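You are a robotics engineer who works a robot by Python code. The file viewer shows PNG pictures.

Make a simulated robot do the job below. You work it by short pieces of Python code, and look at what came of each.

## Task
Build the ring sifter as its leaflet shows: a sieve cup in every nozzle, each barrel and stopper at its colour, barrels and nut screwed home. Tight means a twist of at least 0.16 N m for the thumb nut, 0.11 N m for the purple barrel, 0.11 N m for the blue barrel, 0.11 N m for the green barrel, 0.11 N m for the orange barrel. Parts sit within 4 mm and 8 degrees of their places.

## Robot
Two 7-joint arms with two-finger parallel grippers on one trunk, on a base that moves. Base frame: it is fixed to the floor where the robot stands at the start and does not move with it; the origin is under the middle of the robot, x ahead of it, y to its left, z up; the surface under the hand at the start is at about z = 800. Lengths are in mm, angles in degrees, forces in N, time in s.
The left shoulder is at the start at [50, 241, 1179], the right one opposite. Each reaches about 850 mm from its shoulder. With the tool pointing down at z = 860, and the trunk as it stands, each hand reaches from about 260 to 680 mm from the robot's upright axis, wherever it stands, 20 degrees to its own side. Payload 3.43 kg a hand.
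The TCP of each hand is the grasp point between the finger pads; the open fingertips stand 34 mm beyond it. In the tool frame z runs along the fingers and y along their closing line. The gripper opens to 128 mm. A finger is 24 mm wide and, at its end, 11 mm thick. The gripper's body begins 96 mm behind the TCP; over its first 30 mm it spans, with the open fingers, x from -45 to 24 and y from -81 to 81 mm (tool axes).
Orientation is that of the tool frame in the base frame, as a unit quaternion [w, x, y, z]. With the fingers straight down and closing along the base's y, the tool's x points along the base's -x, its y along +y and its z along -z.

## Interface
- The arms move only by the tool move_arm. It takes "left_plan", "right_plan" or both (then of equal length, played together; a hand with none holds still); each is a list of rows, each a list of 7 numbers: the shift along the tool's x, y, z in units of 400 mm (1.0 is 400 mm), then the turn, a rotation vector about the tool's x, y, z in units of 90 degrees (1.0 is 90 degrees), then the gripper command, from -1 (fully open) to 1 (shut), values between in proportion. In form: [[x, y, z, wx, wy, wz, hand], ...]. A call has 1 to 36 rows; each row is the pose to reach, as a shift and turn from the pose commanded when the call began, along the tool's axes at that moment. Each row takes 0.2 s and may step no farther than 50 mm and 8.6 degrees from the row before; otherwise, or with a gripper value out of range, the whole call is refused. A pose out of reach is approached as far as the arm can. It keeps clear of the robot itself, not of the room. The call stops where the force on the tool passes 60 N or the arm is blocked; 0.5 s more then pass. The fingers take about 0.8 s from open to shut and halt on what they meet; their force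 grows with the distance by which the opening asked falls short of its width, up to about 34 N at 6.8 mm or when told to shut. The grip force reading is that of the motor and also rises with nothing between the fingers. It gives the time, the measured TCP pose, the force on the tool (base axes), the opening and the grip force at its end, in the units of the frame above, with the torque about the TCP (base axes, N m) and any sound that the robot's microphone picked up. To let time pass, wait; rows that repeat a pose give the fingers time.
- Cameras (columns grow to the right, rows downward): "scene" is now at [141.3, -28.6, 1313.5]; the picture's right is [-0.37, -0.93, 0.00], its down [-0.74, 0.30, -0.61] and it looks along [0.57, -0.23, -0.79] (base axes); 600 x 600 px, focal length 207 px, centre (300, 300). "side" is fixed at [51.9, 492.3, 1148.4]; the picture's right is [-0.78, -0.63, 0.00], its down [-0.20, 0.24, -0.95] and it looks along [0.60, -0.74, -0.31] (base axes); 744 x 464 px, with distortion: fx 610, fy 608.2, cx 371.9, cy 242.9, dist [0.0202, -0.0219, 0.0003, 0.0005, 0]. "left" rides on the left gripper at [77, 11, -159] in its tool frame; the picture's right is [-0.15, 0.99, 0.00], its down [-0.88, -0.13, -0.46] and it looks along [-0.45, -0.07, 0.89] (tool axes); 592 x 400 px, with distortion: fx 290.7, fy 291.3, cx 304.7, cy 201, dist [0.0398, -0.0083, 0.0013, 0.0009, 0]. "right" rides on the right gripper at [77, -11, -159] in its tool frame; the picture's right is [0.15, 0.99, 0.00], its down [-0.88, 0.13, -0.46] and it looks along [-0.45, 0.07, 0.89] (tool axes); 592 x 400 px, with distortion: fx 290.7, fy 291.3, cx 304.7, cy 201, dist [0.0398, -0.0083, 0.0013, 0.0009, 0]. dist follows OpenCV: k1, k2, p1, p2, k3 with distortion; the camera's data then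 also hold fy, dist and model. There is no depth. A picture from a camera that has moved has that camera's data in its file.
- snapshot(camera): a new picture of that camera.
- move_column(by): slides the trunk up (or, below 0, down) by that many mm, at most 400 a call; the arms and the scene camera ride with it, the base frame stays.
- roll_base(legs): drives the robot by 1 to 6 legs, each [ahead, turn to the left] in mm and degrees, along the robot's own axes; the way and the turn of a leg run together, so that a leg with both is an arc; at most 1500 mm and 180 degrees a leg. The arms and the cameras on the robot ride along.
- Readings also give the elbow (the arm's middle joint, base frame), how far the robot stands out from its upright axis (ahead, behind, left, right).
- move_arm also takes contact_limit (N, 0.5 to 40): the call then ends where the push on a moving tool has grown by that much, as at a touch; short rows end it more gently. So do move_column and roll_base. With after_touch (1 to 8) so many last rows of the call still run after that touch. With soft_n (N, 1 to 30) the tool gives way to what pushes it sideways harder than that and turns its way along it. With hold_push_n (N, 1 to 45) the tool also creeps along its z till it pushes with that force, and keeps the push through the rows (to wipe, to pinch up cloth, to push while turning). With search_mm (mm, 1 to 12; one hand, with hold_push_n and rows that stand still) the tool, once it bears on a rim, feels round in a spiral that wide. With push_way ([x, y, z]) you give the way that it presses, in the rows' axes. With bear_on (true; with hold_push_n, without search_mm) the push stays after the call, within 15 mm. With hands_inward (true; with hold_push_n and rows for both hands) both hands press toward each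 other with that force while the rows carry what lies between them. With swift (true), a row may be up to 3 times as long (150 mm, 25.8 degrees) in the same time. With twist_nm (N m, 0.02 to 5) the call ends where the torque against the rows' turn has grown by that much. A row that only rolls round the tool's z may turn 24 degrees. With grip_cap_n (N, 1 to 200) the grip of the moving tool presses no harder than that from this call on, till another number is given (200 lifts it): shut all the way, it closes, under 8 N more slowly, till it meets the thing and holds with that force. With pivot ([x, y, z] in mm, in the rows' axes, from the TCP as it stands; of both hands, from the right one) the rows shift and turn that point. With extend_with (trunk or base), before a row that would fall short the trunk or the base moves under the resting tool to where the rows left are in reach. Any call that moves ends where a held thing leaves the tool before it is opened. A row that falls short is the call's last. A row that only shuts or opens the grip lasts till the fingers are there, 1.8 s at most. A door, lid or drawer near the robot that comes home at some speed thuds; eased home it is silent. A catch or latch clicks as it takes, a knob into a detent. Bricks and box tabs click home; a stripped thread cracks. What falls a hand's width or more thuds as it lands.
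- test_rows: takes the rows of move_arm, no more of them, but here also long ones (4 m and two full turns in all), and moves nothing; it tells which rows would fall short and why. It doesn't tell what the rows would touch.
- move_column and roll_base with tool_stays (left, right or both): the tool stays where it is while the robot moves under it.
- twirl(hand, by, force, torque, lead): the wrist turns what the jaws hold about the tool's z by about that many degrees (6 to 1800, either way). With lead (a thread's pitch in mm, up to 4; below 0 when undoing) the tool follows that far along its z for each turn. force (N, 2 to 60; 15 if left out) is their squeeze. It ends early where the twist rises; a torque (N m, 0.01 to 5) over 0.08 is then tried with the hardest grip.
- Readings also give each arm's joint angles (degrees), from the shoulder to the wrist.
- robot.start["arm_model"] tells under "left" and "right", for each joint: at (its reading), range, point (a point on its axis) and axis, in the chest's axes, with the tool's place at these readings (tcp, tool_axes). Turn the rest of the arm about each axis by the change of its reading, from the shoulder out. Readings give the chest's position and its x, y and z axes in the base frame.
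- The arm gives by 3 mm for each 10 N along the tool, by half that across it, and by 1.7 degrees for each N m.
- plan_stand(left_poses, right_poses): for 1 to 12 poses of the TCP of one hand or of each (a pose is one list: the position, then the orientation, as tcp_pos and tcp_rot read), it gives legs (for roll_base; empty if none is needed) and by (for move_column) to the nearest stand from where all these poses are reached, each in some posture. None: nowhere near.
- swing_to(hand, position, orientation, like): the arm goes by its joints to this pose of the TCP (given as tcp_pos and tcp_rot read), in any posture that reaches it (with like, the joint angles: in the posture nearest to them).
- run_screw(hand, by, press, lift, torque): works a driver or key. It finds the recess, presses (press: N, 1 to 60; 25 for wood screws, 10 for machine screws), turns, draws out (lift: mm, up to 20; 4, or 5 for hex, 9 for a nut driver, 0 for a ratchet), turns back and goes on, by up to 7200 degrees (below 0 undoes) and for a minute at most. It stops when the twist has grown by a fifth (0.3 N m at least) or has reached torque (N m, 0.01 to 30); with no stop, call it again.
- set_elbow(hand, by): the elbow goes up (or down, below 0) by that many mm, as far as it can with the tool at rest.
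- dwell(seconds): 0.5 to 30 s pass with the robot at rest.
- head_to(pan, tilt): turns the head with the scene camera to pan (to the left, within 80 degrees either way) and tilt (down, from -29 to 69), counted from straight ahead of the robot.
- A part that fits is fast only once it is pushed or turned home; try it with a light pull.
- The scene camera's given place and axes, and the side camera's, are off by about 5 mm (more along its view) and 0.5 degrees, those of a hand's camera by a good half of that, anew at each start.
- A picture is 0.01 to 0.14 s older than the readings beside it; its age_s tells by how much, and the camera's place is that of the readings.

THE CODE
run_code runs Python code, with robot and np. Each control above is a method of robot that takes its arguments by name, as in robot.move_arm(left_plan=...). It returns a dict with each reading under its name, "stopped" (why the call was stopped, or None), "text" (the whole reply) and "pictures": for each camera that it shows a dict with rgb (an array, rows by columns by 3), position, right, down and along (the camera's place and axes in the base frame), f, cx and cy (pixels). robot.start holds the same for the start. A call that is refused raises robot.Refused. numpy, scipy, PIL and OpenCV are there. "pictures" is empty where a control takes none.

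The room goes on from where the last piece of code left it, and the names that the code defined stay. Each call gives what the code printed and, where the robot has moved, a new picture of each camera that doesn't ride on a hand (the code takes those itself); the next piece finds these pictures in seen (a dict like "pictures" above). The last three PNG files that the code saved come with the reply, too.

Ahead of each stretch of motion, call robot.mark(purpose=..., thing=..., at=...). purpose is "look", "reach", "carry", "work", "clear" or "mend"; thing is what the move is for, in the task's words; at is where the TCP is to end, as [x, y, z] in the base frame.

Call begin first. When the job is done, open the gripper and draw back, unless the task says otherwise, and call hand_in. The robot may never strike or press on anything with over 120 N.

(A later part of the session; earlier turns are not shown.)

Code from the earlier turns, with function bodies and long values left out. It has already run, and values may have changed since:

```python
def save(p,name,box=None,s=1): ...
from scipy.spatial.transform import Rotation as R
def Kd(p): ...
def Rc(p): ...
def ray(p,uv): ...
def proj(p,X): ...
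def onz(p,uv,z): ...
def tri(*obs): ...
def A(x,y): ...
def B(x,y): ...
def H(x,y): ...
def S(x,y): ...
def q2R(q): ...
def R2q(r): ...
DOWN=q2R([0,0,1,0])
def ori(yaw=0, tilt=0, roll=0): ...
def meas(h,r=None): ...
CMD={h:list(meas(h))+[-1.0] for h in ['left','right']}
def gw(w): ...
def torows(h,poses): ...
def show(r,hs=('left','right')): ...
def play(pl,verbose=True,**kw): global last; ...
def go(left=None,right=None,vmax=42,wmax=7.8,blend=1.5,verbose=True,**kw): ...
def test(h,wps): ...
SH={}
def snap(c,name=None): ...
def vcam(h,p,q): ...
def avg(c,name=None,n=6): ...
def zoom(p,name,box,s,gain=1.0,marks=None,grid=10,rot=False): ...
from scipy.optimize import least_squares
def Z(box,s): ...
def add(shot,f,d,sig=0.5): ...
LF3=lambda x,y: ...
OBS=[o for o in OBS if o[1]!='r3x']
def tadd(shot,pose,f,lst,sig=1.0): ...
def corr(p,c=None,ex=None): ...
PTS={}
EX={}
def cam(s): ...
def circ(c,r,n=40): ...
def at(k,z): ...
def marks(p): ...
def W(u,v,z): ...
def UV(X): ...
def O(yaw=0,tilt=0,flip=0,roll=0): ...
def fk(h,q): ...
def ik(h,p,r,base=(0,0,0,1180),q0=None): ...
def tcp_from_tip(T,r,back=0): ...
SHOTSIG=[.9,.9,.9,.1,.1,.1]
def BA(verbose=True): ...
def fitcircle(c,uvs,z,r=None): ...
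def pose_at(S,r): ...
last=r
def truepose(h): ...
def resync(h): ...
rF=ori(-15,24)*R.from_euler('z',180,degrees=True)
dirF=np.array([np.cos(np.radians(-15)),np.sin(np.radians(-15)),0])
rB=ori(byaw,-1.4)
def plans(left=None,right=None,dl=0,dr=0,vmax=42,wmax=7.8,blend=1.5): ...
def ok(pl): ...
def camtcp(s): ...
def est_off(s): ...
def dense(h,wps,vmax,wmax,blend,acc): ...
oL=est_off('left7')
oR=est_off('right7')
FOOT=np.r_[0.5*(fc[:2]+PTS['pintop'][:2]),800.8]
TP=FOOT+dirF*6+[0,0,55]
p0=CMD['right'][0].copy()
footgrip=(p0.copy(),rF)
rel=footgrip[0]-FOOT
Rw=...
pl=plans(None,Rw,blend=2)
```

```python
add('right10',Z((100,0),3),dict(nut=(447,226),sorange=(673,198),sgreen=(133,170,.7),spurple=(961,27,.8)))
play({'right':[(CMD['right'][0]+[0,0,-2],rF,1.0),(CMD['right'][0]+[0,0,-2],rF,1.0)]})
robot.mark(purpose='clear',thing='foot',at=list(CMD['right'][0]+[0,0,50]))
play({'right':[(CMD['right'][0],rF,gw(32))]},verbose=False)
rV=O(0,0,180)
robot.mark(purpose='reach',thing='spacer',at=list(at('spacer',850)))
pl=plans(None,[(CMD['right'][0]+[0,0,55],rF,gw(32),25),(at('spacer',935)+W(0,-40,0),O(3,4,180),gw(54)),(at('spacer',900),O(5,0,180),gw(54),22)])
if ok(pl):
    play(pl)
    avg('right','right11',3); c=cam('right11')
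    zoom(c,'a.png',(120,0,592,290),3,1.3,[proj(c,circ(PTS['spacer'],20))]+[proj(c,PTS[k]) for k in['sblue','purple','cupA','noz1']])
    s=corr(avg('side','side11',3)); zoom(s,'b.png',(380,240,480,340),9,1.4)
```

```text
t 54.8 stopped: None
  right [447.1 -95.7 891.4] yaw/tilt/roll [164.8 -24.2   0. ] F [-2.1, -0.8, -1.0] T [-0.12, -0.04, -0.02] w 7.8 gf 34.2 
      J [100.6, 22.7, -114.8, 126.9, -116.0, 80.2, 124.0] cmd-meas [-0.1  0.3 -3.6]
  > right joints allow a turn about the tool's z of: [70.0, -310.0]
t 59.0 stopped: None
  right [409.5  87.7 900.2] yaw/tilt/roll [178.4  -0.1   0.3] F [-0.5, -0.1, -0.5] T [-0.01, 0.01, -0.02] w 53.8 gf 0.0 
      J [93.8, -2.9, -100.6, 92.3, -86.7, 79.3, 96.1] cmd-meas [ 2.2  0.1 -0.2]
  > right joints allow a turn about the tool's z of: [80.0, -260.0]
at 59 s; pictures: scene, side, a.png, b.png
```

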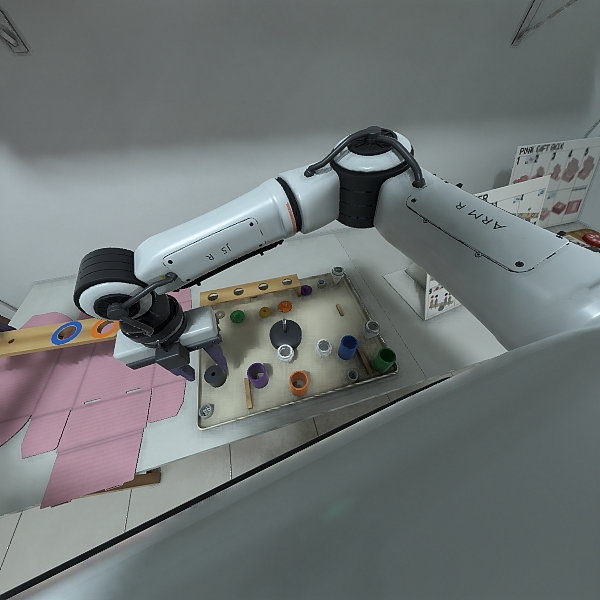

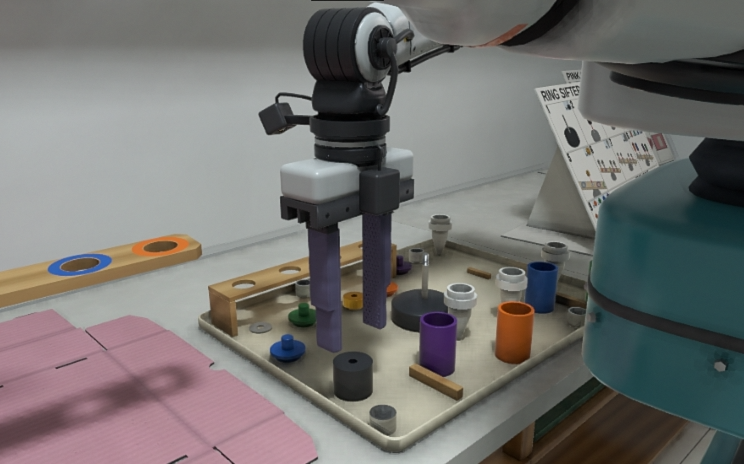

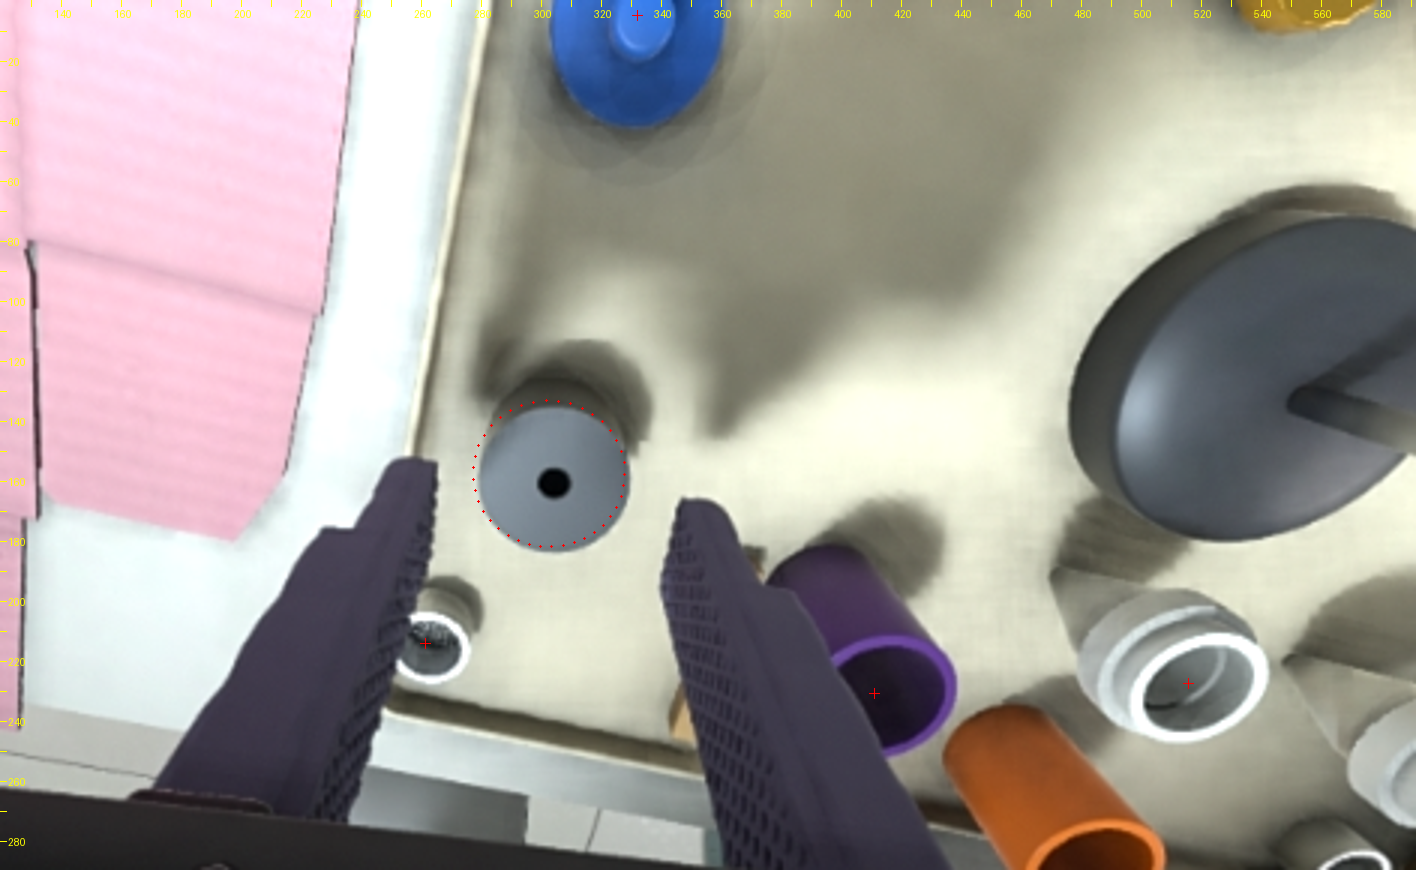

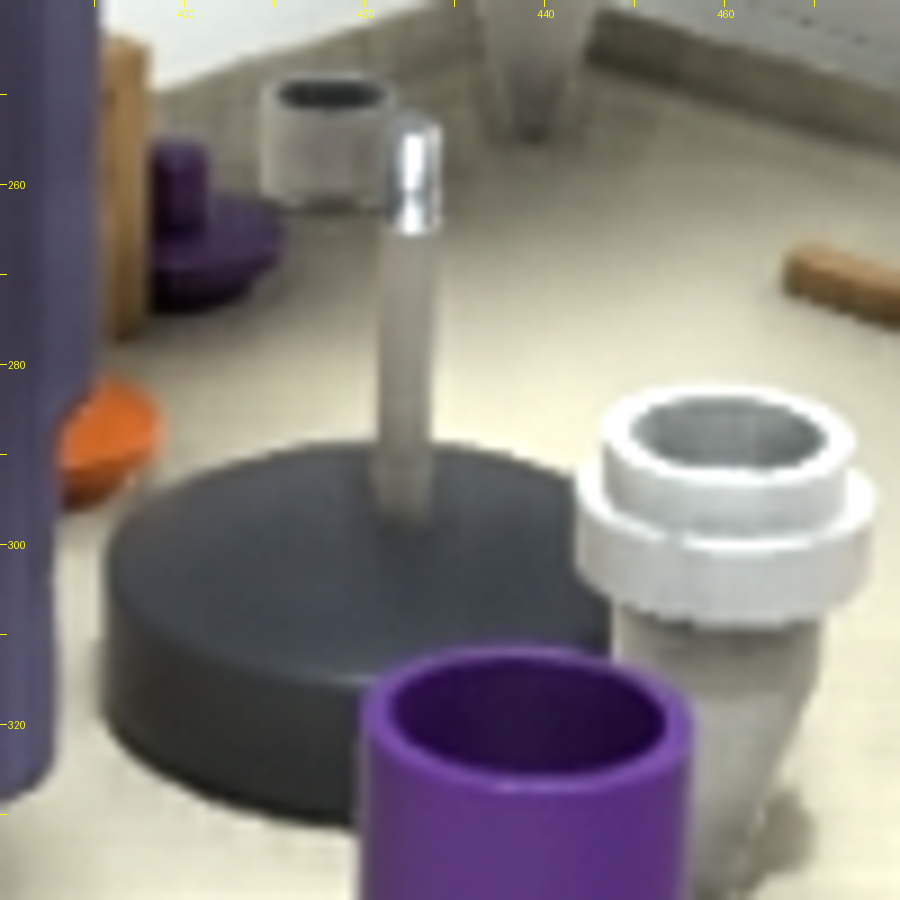

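```python
from scipy.ndimage import map_coordinates, gaussian_filter
def edgefit(c,cen,r,arcs=None,win=3.0,fixr=False,n=72,it=3,axes=None,pol=0):
    # horizontal circle at height cen[2]; arcs: list of (a0,a1) in degrees, in the picture (0 = right, 90 = down)
    img=gaussian_filter(c['rgb'].astype(float),(0.6,0.6,0)); cen=np.array(cen,float)
    for k in range(it):
        X=circ(cen,r,n); uv=proj(c,X); uv2=proj(c,cen+(X-cen)*1.02); c0=proj(c,cen)[0]
        tg=np.roll(uv,-1,0)-np.roll(uv,1,0); nr=np.c_[tg[:,1],-tg[:,0]]; nr/=np.linalg.norm(nr,axis=1)[:,None]
        nr*=np.sign(((uv2-uv)*nr).sum(1))[:,None]
        ang=np.degrees(np.arctan2(*(uv-c0)[:,::-1].T))%360
        ts=np.arange(-win,win+.01,.1); E=[];Wt=[]
        for p_,n_,a in zip(uv,nr,ang):
            if arcs and not any((a-a0)%360<=(a1-a0)%360 for a0,a1 in arcs): continue
            if not(2<p_[0]<img.shape[1]-3 and 2<p_[1]<img.shape[0]-3): continue
            q=p_+ts[:,None]*n_
            v=np.array([map_coordinates(img[:,:,ch],[q[:,1],q[:,0]],order=3,prefilter=False,mode='nearest') for ch in range(3)]).T
            d=np.gradient(v,axis=0); g=np.linalg.norm(d,axis=1)
            if pol: g=g*(pol*d.sum(1)>0)
            i=g.argmax()
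            if 1<i<len(ts)-2: E.append(q[i]);Wt.append(g[i])
        E=np.array(E);Wt=np.minimum(np.array(Wt)/np.median(Wt),1)
        Y=np.array([onz(c,e,cen[2])[:2] for e in E])
        s=least_squares(lambda x:Wt*(np.linalg.norm(Y-x[:2],axis=1)-(r if fixr else x[2])),np.r_[cen[:2],r],loss='cauchy',f_scale=0.2)
        cen[:2]=s.x[:2]; r=r if fixr else s.x[2]; win=max(1.5,win*0.6)
    return cen,r,float(np.median(np.abs(s.fun))),len(E)
def fitobs(shot,name,cen,r,sig=0.3,**kw):
    c=cam(shot); ce,rr,e,n=edgefit(c,cen,r,**kw)
    OBS[:]=[o for o in OBS if not(o[0]==shot and o[1]==name)]
    OBS.append((shot,name,*proj(c,ce)[0],sig)); print(name,UV(ce),'r %.2f e %.2f n %d'%(rr,e,n)); return ce,rr
def pnp(shot,verbose=True):
    oo=[o for o in OBS if o[0]==shot and o[1] in PTS]
    X=np.array([PTS[o[1]] for o in oo]);U=np.array([o[2:4] for o in oo]);Sg=np.array([o[4] for o in oo])+.15
    f=lambda e:np.r_[e/SHOTSIG,((proj(corr(SH[shot],None,e),X)-U)/Sg[:,None]).ravel()]
    s=least_squares(f,np.zeros(6),loss='soft_l1',f_scale=2); EX[shot]=s.x
    if verbose: print('pnp',shot,np.round(s.x,2).tolist(),(proj(cam(shot),X)-U).round(1).tolist())
fitobs('right11','spacer',PTS['spacer'],20)
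fitobs('right11','noz1',PTS['noz1'],15.5,arcs=[(330,180)])
fitobs('right11','cupA',PTS['cupA'],11.5,arcs=[(330,130)])
add('right11',Z((120,0),3),dict(footc2=(1303,401,1.5)))
BA(False); print(EX['right11'],UV(PTS['spacer']))
c=cam('right11'); sp,rr,_,_=edgefit(c,PTS['spacer'],20); print(edgefit(c,sp,4.5))
oR=est_off('right11'); print(oR)
rS=CMD['right'][1]
r=go(right=[(np.r_[sp[:2],851]+oR,rS)],vmax=18)
play({'right':[(CMD['right'][0],rS,1.0)]})
avg('right','right12',4); c=cam('right12')
zoom(c,'a.png',(120,0,592,290),3,1.3,[proj(c,circ(sp,20))]+[proj(c,PTS[k]) for k in['sblue','purple','cupA','noz1']])
```

```text
spacer [397.3 133.5 837.1] r 20.13 e 0.07 n 70
noz1 [393.3 -32.7 869.5] r 12.70 e 0.00 n 44
cupA [330.1 157.1 821.2] r 9.91 e 0.07 n 32
[-0.8 -0.9  0.5 -0.   0.1 -0. ] [398.5 135.  837.5]
(array([411.3,  87.5, 837.5]), np.float64(4.164037420470874), 0.000909395178180894, 72)
[ 1.1 -0.2 -0.3]
t 60.9 stopped: None
  right [412.3  88.2 852.5] yaw/tilt/roll [178.4  -0.2   0.3] F [-0.9, 0.6, -0.6] T [-0.03, -0.04, 0.0] w 53.8 gf 0.1 
      J [89.2, -3.8, -105.0, 90.2, -91.1, 75.3, 95.9] cmd-meas [ 0.3 -0.9 -1.8]
  > right joints allow a turn about the tool's z of: [70.0, -260.0]
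t 62.2 stopped: None
  right [412.4  88.2 852.4] yaw/tilt/roll [178.4  -0.2   0.3] F [0.0, 0.1, 1.0] T [-0.02, -0.04, 0.02] w 38.8 gf 34.3 
      J [89.2, -3.8, -105.0, 90.2, -91.1, 75.3, 95.8] cmd-meas [ 0.2 -0.9 -1.7]
  > right joints allow a turn about the tool's z of: [70.0, -260.0]
at 62 s; pictures: scene, side, a.png
```

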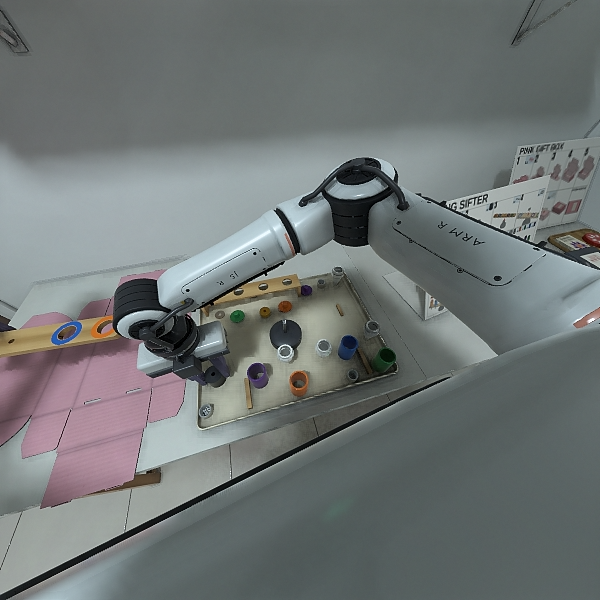

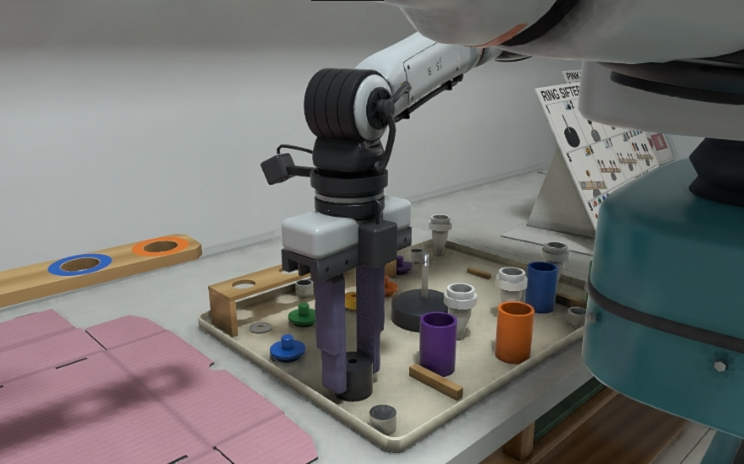

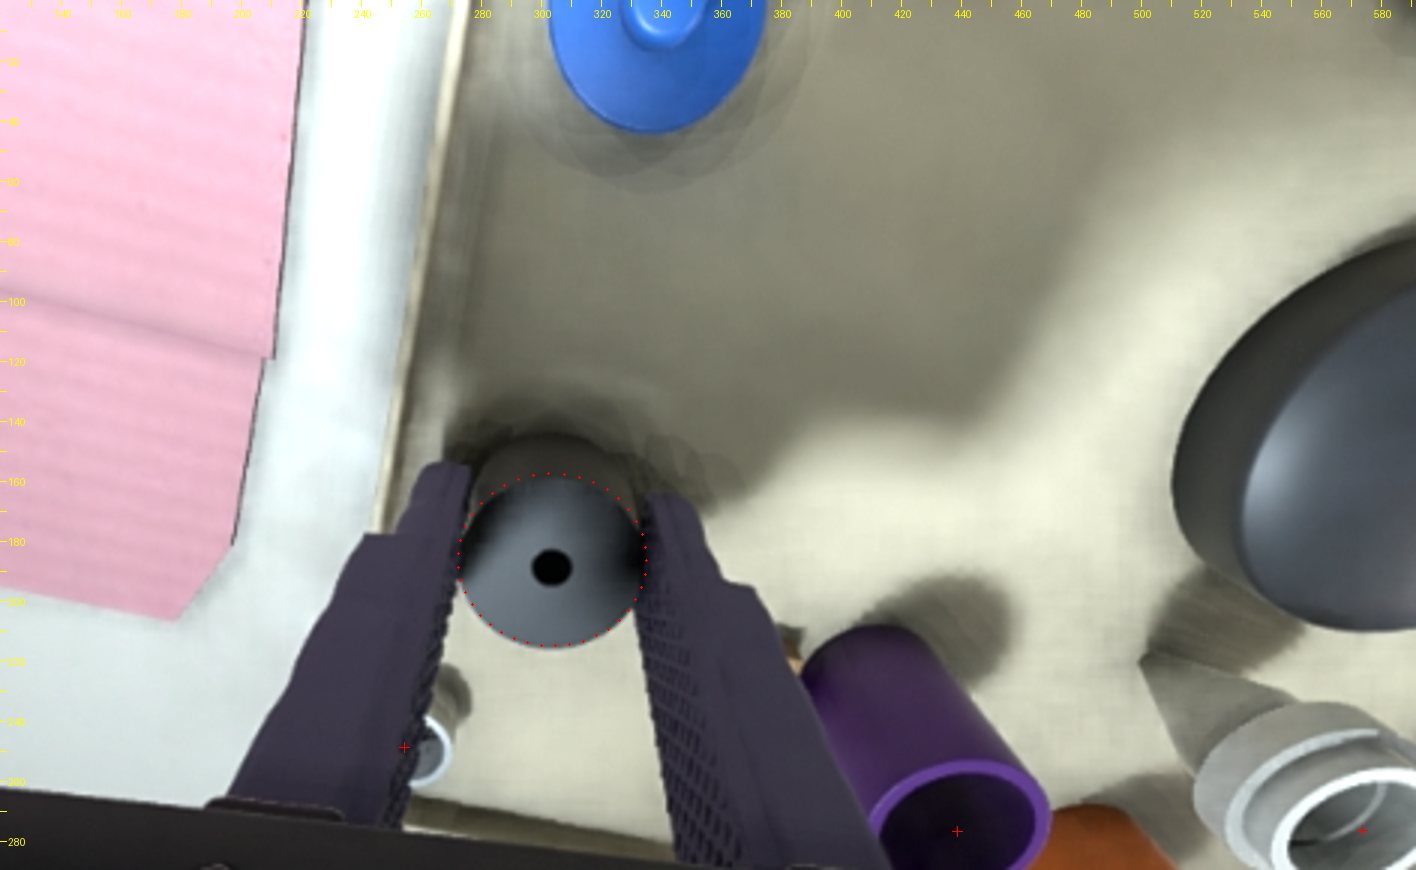

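```python
c=cam('right12')
ce,rr,e,n=edgefit(c,sp,4.2); print(ce,rr,e)
ce2,rr2,e,n=edgefit(c,ce,20,arcs=[(50,140)],fixr=True); print(ce2,rr2,e)
def tocam(c,X): return Rc(c)@(np.array(X)-c['position'])
def fromcam(c,Y): return Rc(c).T@Y+c['position']
HELD=tocam(c,ce); print(HELD, CMD['right'][0]-ce)
rel=CMD['right'][0]-np.r_[ce[:2],804.3]
s=corr(SH['side11']); Z9=Z((380,240),9)
add('side11',Z9,dict(pin=(413,128,.7),footc2=(401,521,1.5)))
print(tri((s,Z9(401,521)),(cam('right11'),Z((120,0),3)(1303,401))))
PIN=W(463,-45,891.3); print(proj(s,PIN),Z9(413,128))
Rw=[(CMD['right'][0]+[0,0,75],rS,1.0,30),(W(420,20,905)+rel,rS,1.0),(W(433,-45,899)+rel,rS,1.0,25)]
pl=plans(None,Rw)
if ok(pl):
    robot.mark(purpose='carry',thing='spacer',at=list(W(463,-45,832)+rel))
    play(pl)
    avg('right','right13',4); c=cam('right13')
    zoom(c,'a.png',(120,0,592,290),3,1.2,[proj(c,PIN),proj(c,fromcam(c,HELD))]+[proj(c,PTS[k]) for k in['nut','sorange','purple','noz2']])
    zoom(c,'b.png',(260,100,350,230),9,1.5)
```

```text
[410.5  87.5 837.5] 4.236977535693999 0.0021445291417442683
[410.7  87.6 837.5] 20 0.018052812042625987
[ -0.8  -7.8 186. ] [ 2.1 -0.2 13.2]
(array([453.3, -97.6, 831.7]), [0.1, 0.1])
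[[425.  252.7]] (425.3888888888889, 253.72222222222223)
t 64.6 stopped: None
  right [427.9 -93.8 945.1] yaw/tilt/roll [178.4  -0.2   0.3] F [-0.4, 0.2, -0.1] T [0.01, -0.03, 0.02] w 38.8 gf 34.1 
      J [99.9, 31.8, -99.6, 117.0, -84.7, 82.5, 85.7] cmd-meas [-1.  -1.6  0.3]
  > right joints allow a turn about the tool's z of: [90.0, -250.0]
at 65 s; pictures: scene, side, a.png, b.png
```

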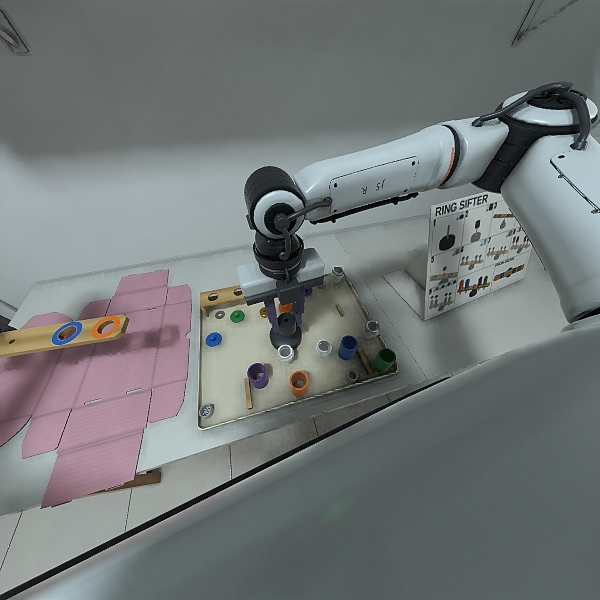

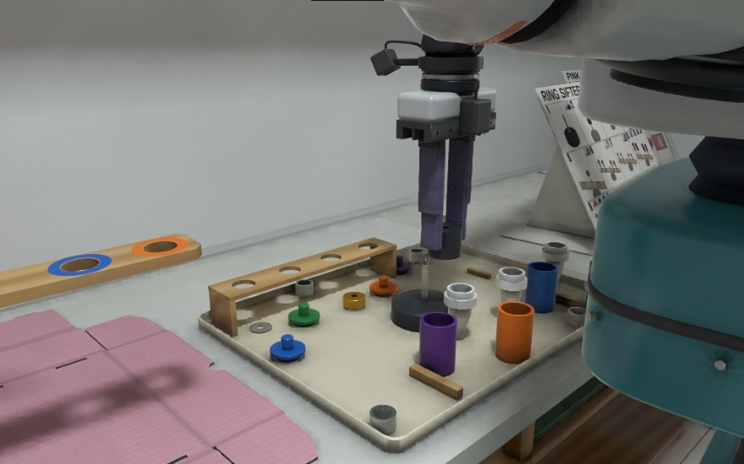

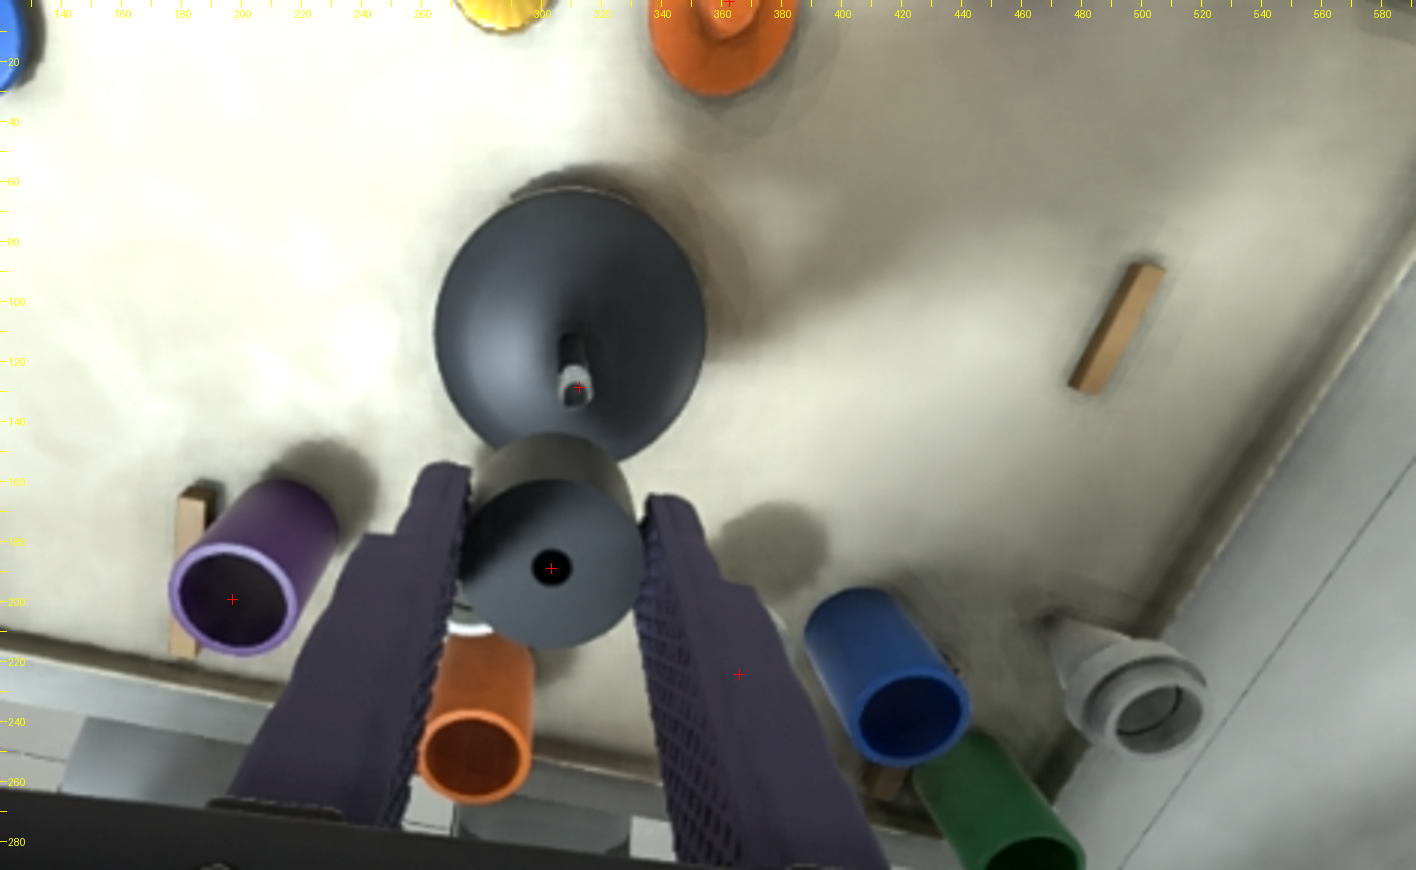

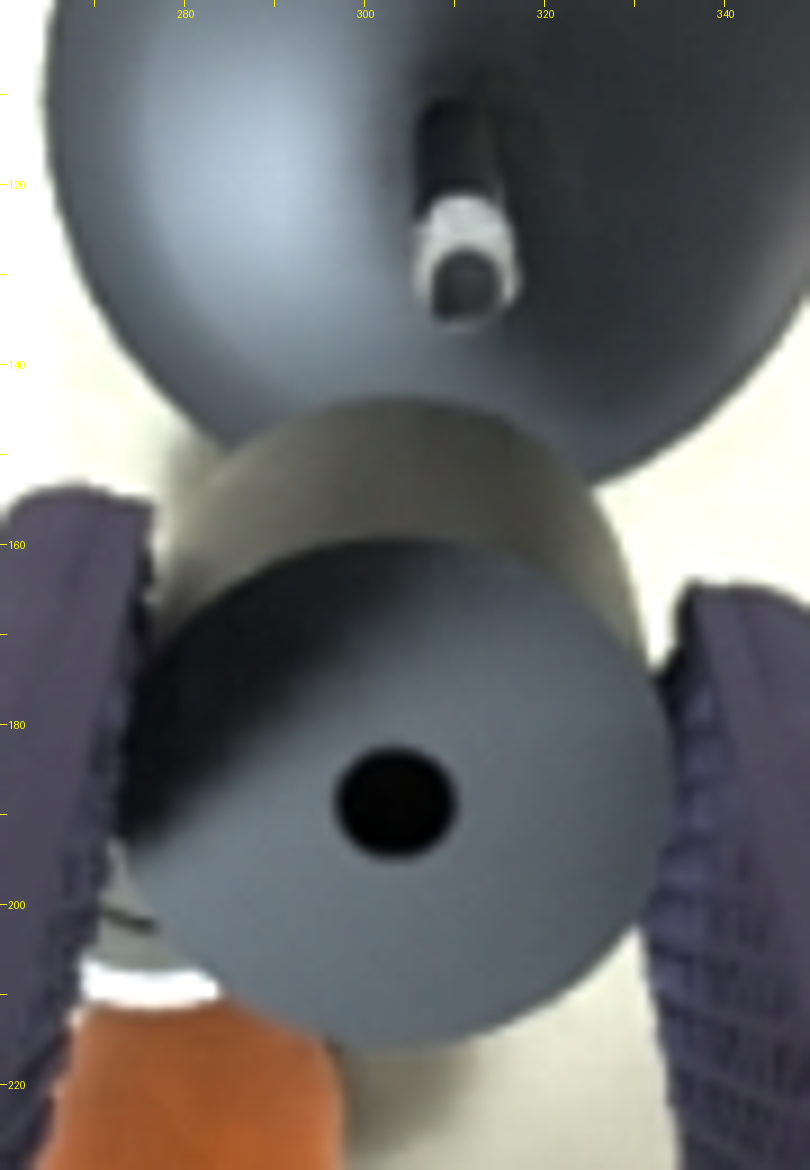

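```python
Z3=Z((120,0),3)
add('right13',Z3,dict(purple=(234,598),orange=(475,756),blue=(911,719),noz3=(1155,715)))
pnp('right13')
fitobs('right13','purple',PTS['purple'],19,arcs=[(30,230)],win=2)
fitobs('right13','orange',PTS['orange'],19,arcs=[(0,150)],win=2)
fitobs('right13','blue',PTS['blue'],19,arcs=[(330,180)],win=2)
c=cam('right13')
pin0=onz(c,Z((260,100),9)(466,283),891.3)
fitobs('right13','pin',pin0,2.9,win=1.5,pol=1)
BA(False)
c=cam('right13'); print(EX['right13'],PTS['pin'],UV(PTS['pin']))
pin,pr,e,n=edgefit(c,PTS['pin'],2.9,win=1.5,pol=1); print(pin,pr,e)
ft=edgefit(c,np.r_[pin[:2],823],42,arcs=[(130,200),(340,50)]); print('foot rim',ft)
top=fromcam(c,HELD); print('top',top,edgefit(c,top,4.2))
bot=edgefit(c,top-[0,0,33.2],20.05,arcs=[(215,335)],fixr=True); print('bottom',bot)
print('delta',pin-top,pin-bot[0])
```

```text
pnp right13 [-0.52, 0.13, -0.25, 0.01, 0.01, -0.02] [[0.3, 0.3], [-0.8, 0.0], [-0.6, -1.4], [0.7, 0.8]]
purple [371.4  38.3 862.1] r 19.50 e 0.24 n 34
orange [331.  -41.9 862.2] r 19.73 e 0.15 n 26
blue [ 379.3 -176.2  862.1] r 19.47 e 0.25 n 38
pin [460.9 -44.  891.3] r 2.72 e 0.07 n 72
[-0.4  0.9 -1.6  0.1  0.   0.1] [451.9 -97.5 890.9] [460.1 -44.1 890.9]
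[451.8 -97.5 890.9] 2.746570041255543 0.06516308389837899
foot rim (array([451.7, -97.3, 823. ]), np.float64(42.44286150204294), 0.04665676048400817, 28)
top [425.1 -95.3 934.6] (array([425.1, -95.3, 934.6]), np.float64(4.2489564902364405), 0.005164489807277237, 72)
bottom (array([425. , -94.8, 901.4]), 20.05, 0.058540824940392255, 20)
delta [ 26.7  -2.2 -43.7] [ 26.8  -2.7 -10.5]
at 65 s; pictures: none, as the robot has not moved
```

```python
p0=CMD['right'][0].copy()
A1=p0+[26.75,-2.5,-6]
go(right=[(p0+[22,-2.1,-2],rS),(A1,rS)],vmax=14,blend=1,verbose=False)
r=go(right=[(A1+[0,0,-18],rS)],vmax=3,blend=1,contact_limit=4)
avg('right','right14',3)
zoom(SH['right14'],'b.png',(240,100,370,240),7,1.5)
```

```text
t 68.1 stopped: stopped in row 7 (right hand): the force on the tool changed by as much as was asked; the commanded pose now lies on the row's line, as far along as the tool got
  right [454.4 -96.6 925.1] yaw/tilt/roll [178.3  -0.5  -0. ] F [-1.0, 0.8, -0.5] T [0.01, -0.04, -0.02] w 38.8 gf 33.5 
      J [97.1, 31.3, -100.9, 111.6, -87.4, 81.0, 81.3] cmd-meas [0. 0. 0.]
  > right joints allow a turn about the tool's z of: [90.0, -250.0]
  > stopped in row 7 (right hand): the force on the tool changed by as much as was asked; the commanded pose now lies on the row's line, as far along as the tool got
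at 68 s; pictures: scene, side, b.png
```

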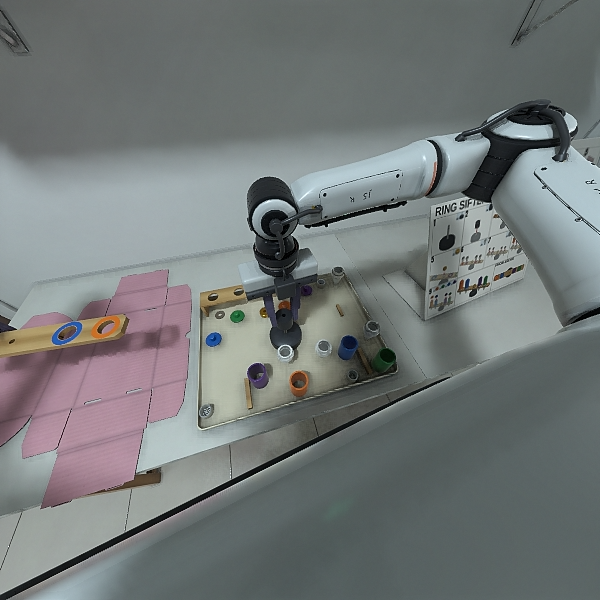

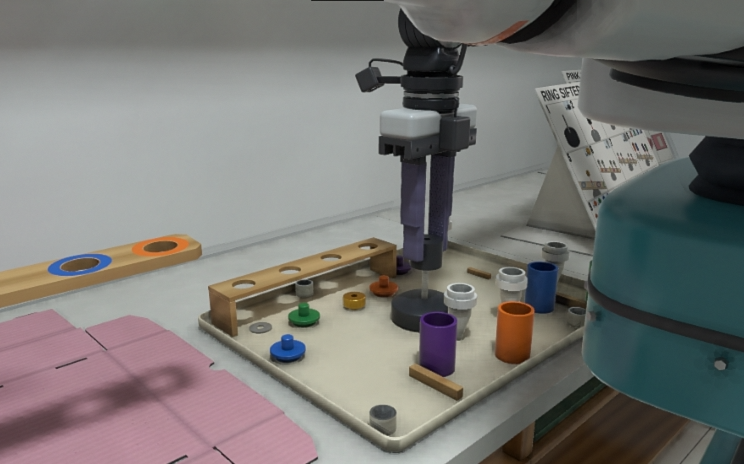

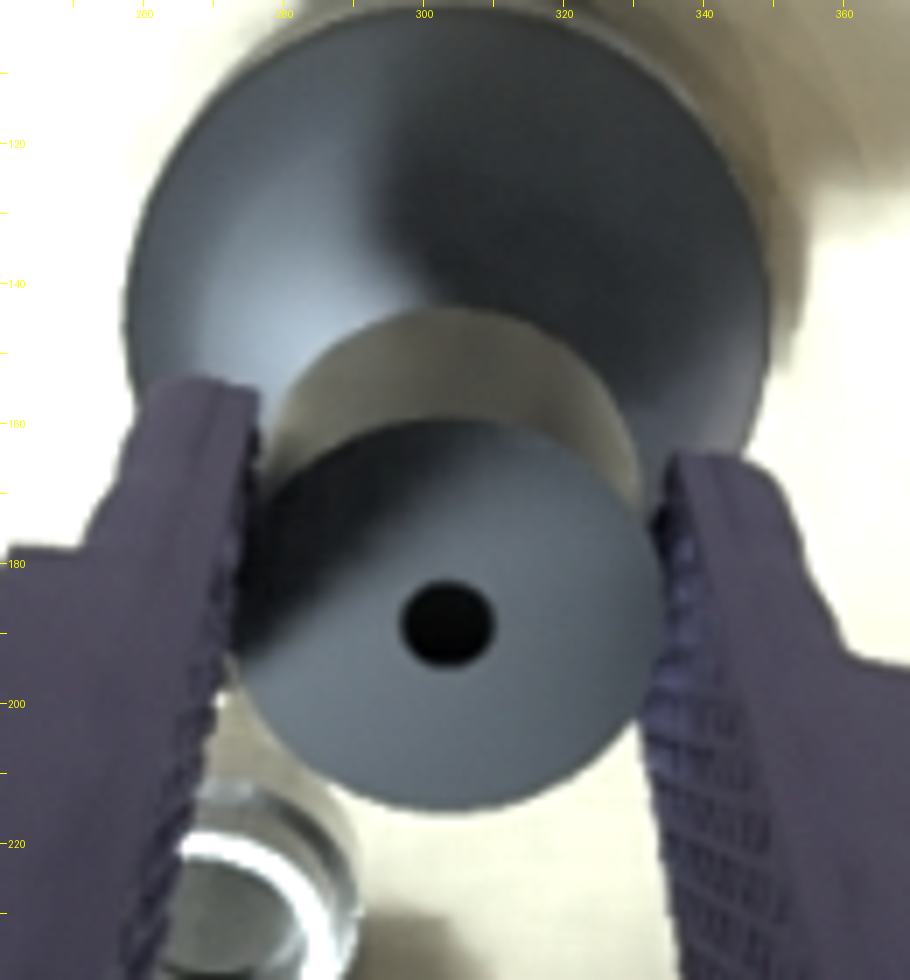

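```python
def play(pl,verbose=True,**kw):
    global last
    n=max(len(v) for v in pl.values())
    pl={h:v+[v[-1]]*(n-len(v)) for h,v in pl.items()}
    for i in range(0,n,36):
        ch={h:v[i:i+36] for h,v in pl.items()}
        st={h:tuple(CMD[h]) for h in ch}
        r=robot.move_arm(**{h+'_plan':torows(h,v) for h,v in ch.items()},**kw); last=r
        for h,v in ch.items():
            if 'hold_push_n' in kw or 'soft_n' in kw: CMD[h]=[meas(h)[0],meas(h)[1] if ('soft_n' in kw or r['stopped']) else v[-1][1],v[-1][2]]
            elif r['stopped']:
                m,q=meas(h); seq=[st[h]]+v; best=None
                for a,b in zip(seq[:-1],seq[1:]):
                    dr=(a[1].inv()*b[1]).as_rotvec()
                    for t in np.linspace(0,1,21):
                        p=a[0]+t*(b[0]-a[0]); rr=a[1]*R.from_rotvec(t*dr)
                        d=np.linalg.norm(p-m)**2+(2*np.degrees((rr.inv()*q).magnitude()))**2
                        if best is None or d<best[0]: best=(d,p,rr,b[2])
                CMD[h]=list(best[1:]) if 'on the row' in r['stopped'] else [m,q,best[3]]
            else: CMD[h]=list(v[-1])
        if r['stopped']: break
    if verbose: show(r,tuple(pl))
    return r
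def show(r,hs=('left','right')):
    print('t',r['time_s'],'stopped:',r['stopped'])
    for h in hs:
        p,q=meas(h,r); e=(q*DOWN.inv()).as_euler('ZYX',degrees=True)
        print(' ',h,p,'uv',UV(p)[:2],'ytr',e*[1,-1,1],'F',r[h+'_contact_force'],'T',r[h+'_wrist_torque'],'w',r[h+'_gripper_width'],'gf',r[h+'_finger_force'],'\n      J',r[h+'_joint angles'],'cmd-meas',CMD[h][0]-p)
    for l in r['text'].split('\n'):
        if not l.startswith(('left_','right_','time_s','trunk tr','robot x','stands out','chest','head pan','stopped in','left joints','right joints')) and l.strip(): print('  >',l)
CMD['right']=[np.r_[A1[:2],925.3],rS,1.0]
c=cam('right14'); top=fromcam(c,HELD)
ft=edgefit(c,np.r_[PTS['pin'][:2],823],42.3,arcs=[(165,215),(325,15)]); print('foot rim',ft,top)
bot=edgefit(c,top-[0,0,33.2],20.05,arcs=[(215,335)],fixr=True); print('bottom',bot)
r=go(right=[(CMD['right'][0]+[0,0,-52],rS)],vmax=5,blend=1,contact_limit=8)
avg('right','right14',3)
zoom(SH['right14'],'b.png',(220,80,390,260),6,1.5)
```

```text
foot rim (array([453.1, -97.4, 823. ]), np.float64(42.18835055180222), 0.07266664141451323, 20) [453.4 -98.  911.7]
bottom (array([453.5, -98. , 878.5]), 20.05, 0.050867093871953296, 24)
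t 71.1 stopped: stopped in row 12 (right hand): the force on the tool changed by as much as was asked; the commanded pose now lies on the row's line, as far along as the tool got
  right [454.5 -97.7 879.5] uv [462.8 -44. ] ytr [178.3   0.   -0.2] F [1.3, 2.0, 0.8] T [-0.02, -0.01, -0.02] w 38.8 gf 33.7 
      J [92.2, 30.8, -103.7, 110.2, -92.6, 77.3, 81.2] cmd-meas [-0.9 -0.2  0. ]
at 71 s; pictures: scene, side, b.png
```

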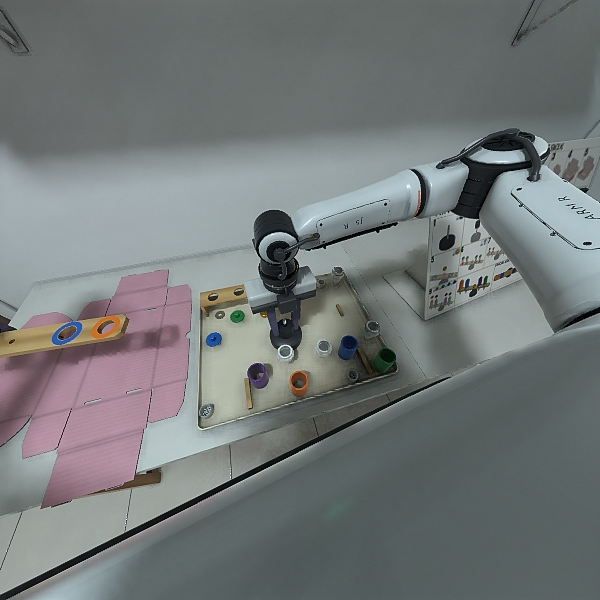

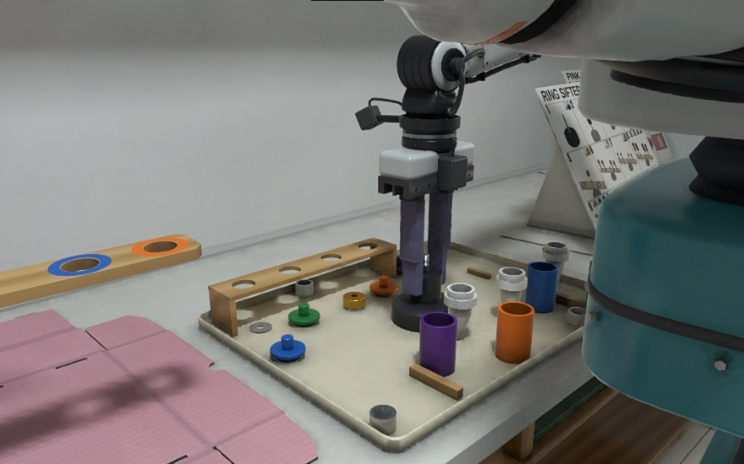

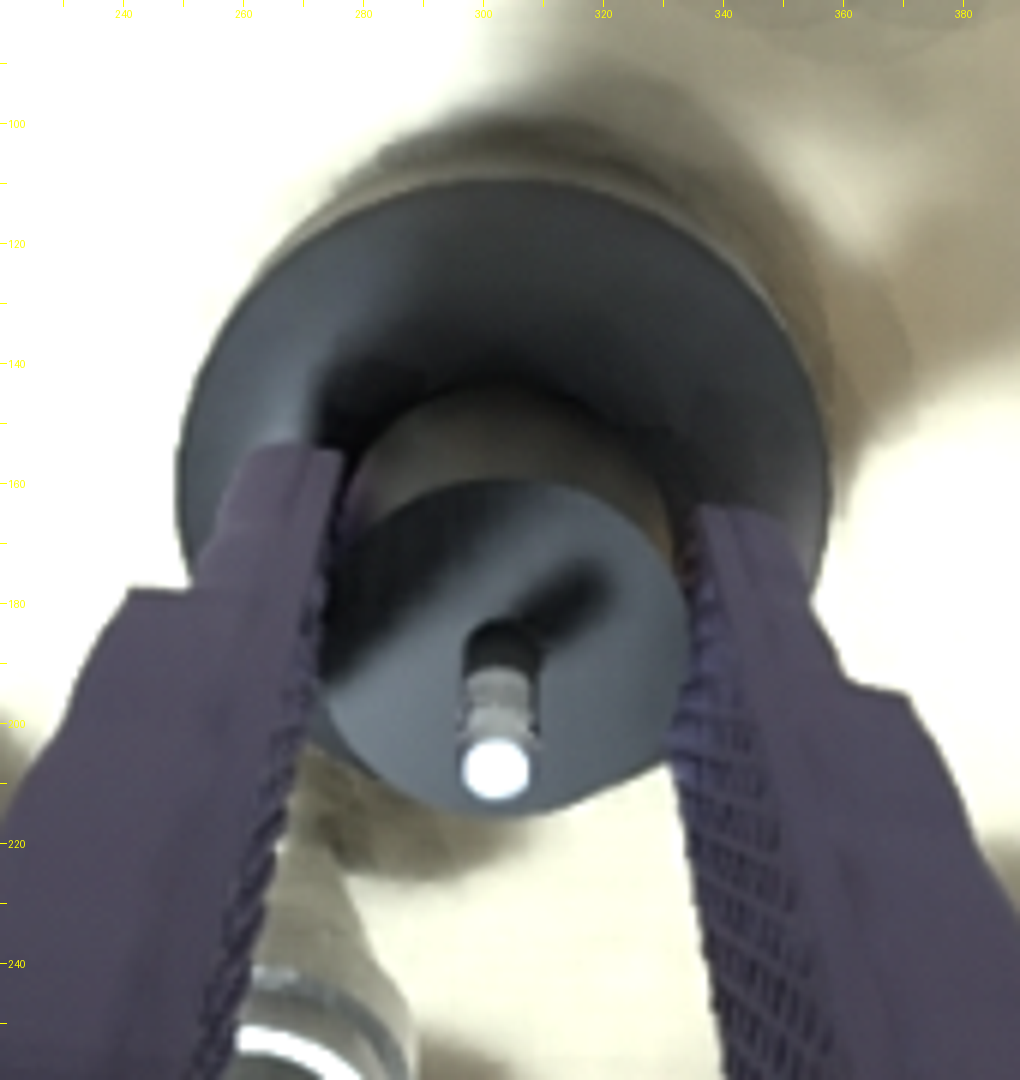

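```python
robot.mark(purpose='clear',thing='spacer',at=list(W(520,-270,1010)))
play({'right':[(CMD['right'][0],rS,gw(56))]},verbose=False)
PIN=np.r_[PTS['pin'][:2],891.]
rB2=O(90,0,0)
hole2tcp=W(0,33,0)
Lw=[(W(500,200,950),rB2),(np.r_[PIN[:2],931]+hole2tcp+W(36,0,0)+oL,rB2,None,30)]
Rw=[(CMD['right'][0]+[0,0,70],rS,gw(56),30),(W(520,-280,1010),O(0,0,180),gw(56))]
pl=plans(Lw,Rw,dl=2)
if ok(pl):
    robot.mark(purpose='carry',thing='bar',at=list(np.r_[PIN[:2],897]+hole2tcp))
    play(pl)
    avg('left','left15',4); c=cam('left15')
    zoom(c,'a.png',(60,0,592,290),2.8,1.2,[proj(c,PIN)]+[proj(c,PTS[k]) for k in['nut','sorange','purple','noz2','noz1','spurple','r4','r3','orange']])
    zoom(c,'b.png',(250,70,400,200),8,1.3)
```

```text
t 76.0 stopped: None
  left [492.9 -70.7 928.8] uv [497.8 -12.7] ytr [83.2 -0.1  0.1] F [0.4, -1.2, -0.8] T [0.05, -0.03, -0.02] w 47.4 gf 34.2 
      J [91.7, -0.2, -93.6, 78.8, -87.6, 86.8, -17.9] cmd-meas [1.1 2.5 0.3]
  right [ 484.3 -338.6 1010.1] uv [ 520.5 -279.8] ytr [173.6  -0.    0. ] F [0.6, 0.6, -0.2] T [0.02, 0.0, 0.0] w 55.9 gf 0.1 
      J [106.1, 66.1, -96.6, 106.6, -81.5, 96.0, 47.1] cmd-meas [-0.5 -0.2 -0.1]
at 76 s; pictures: scene, side, a.png, b.png
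```

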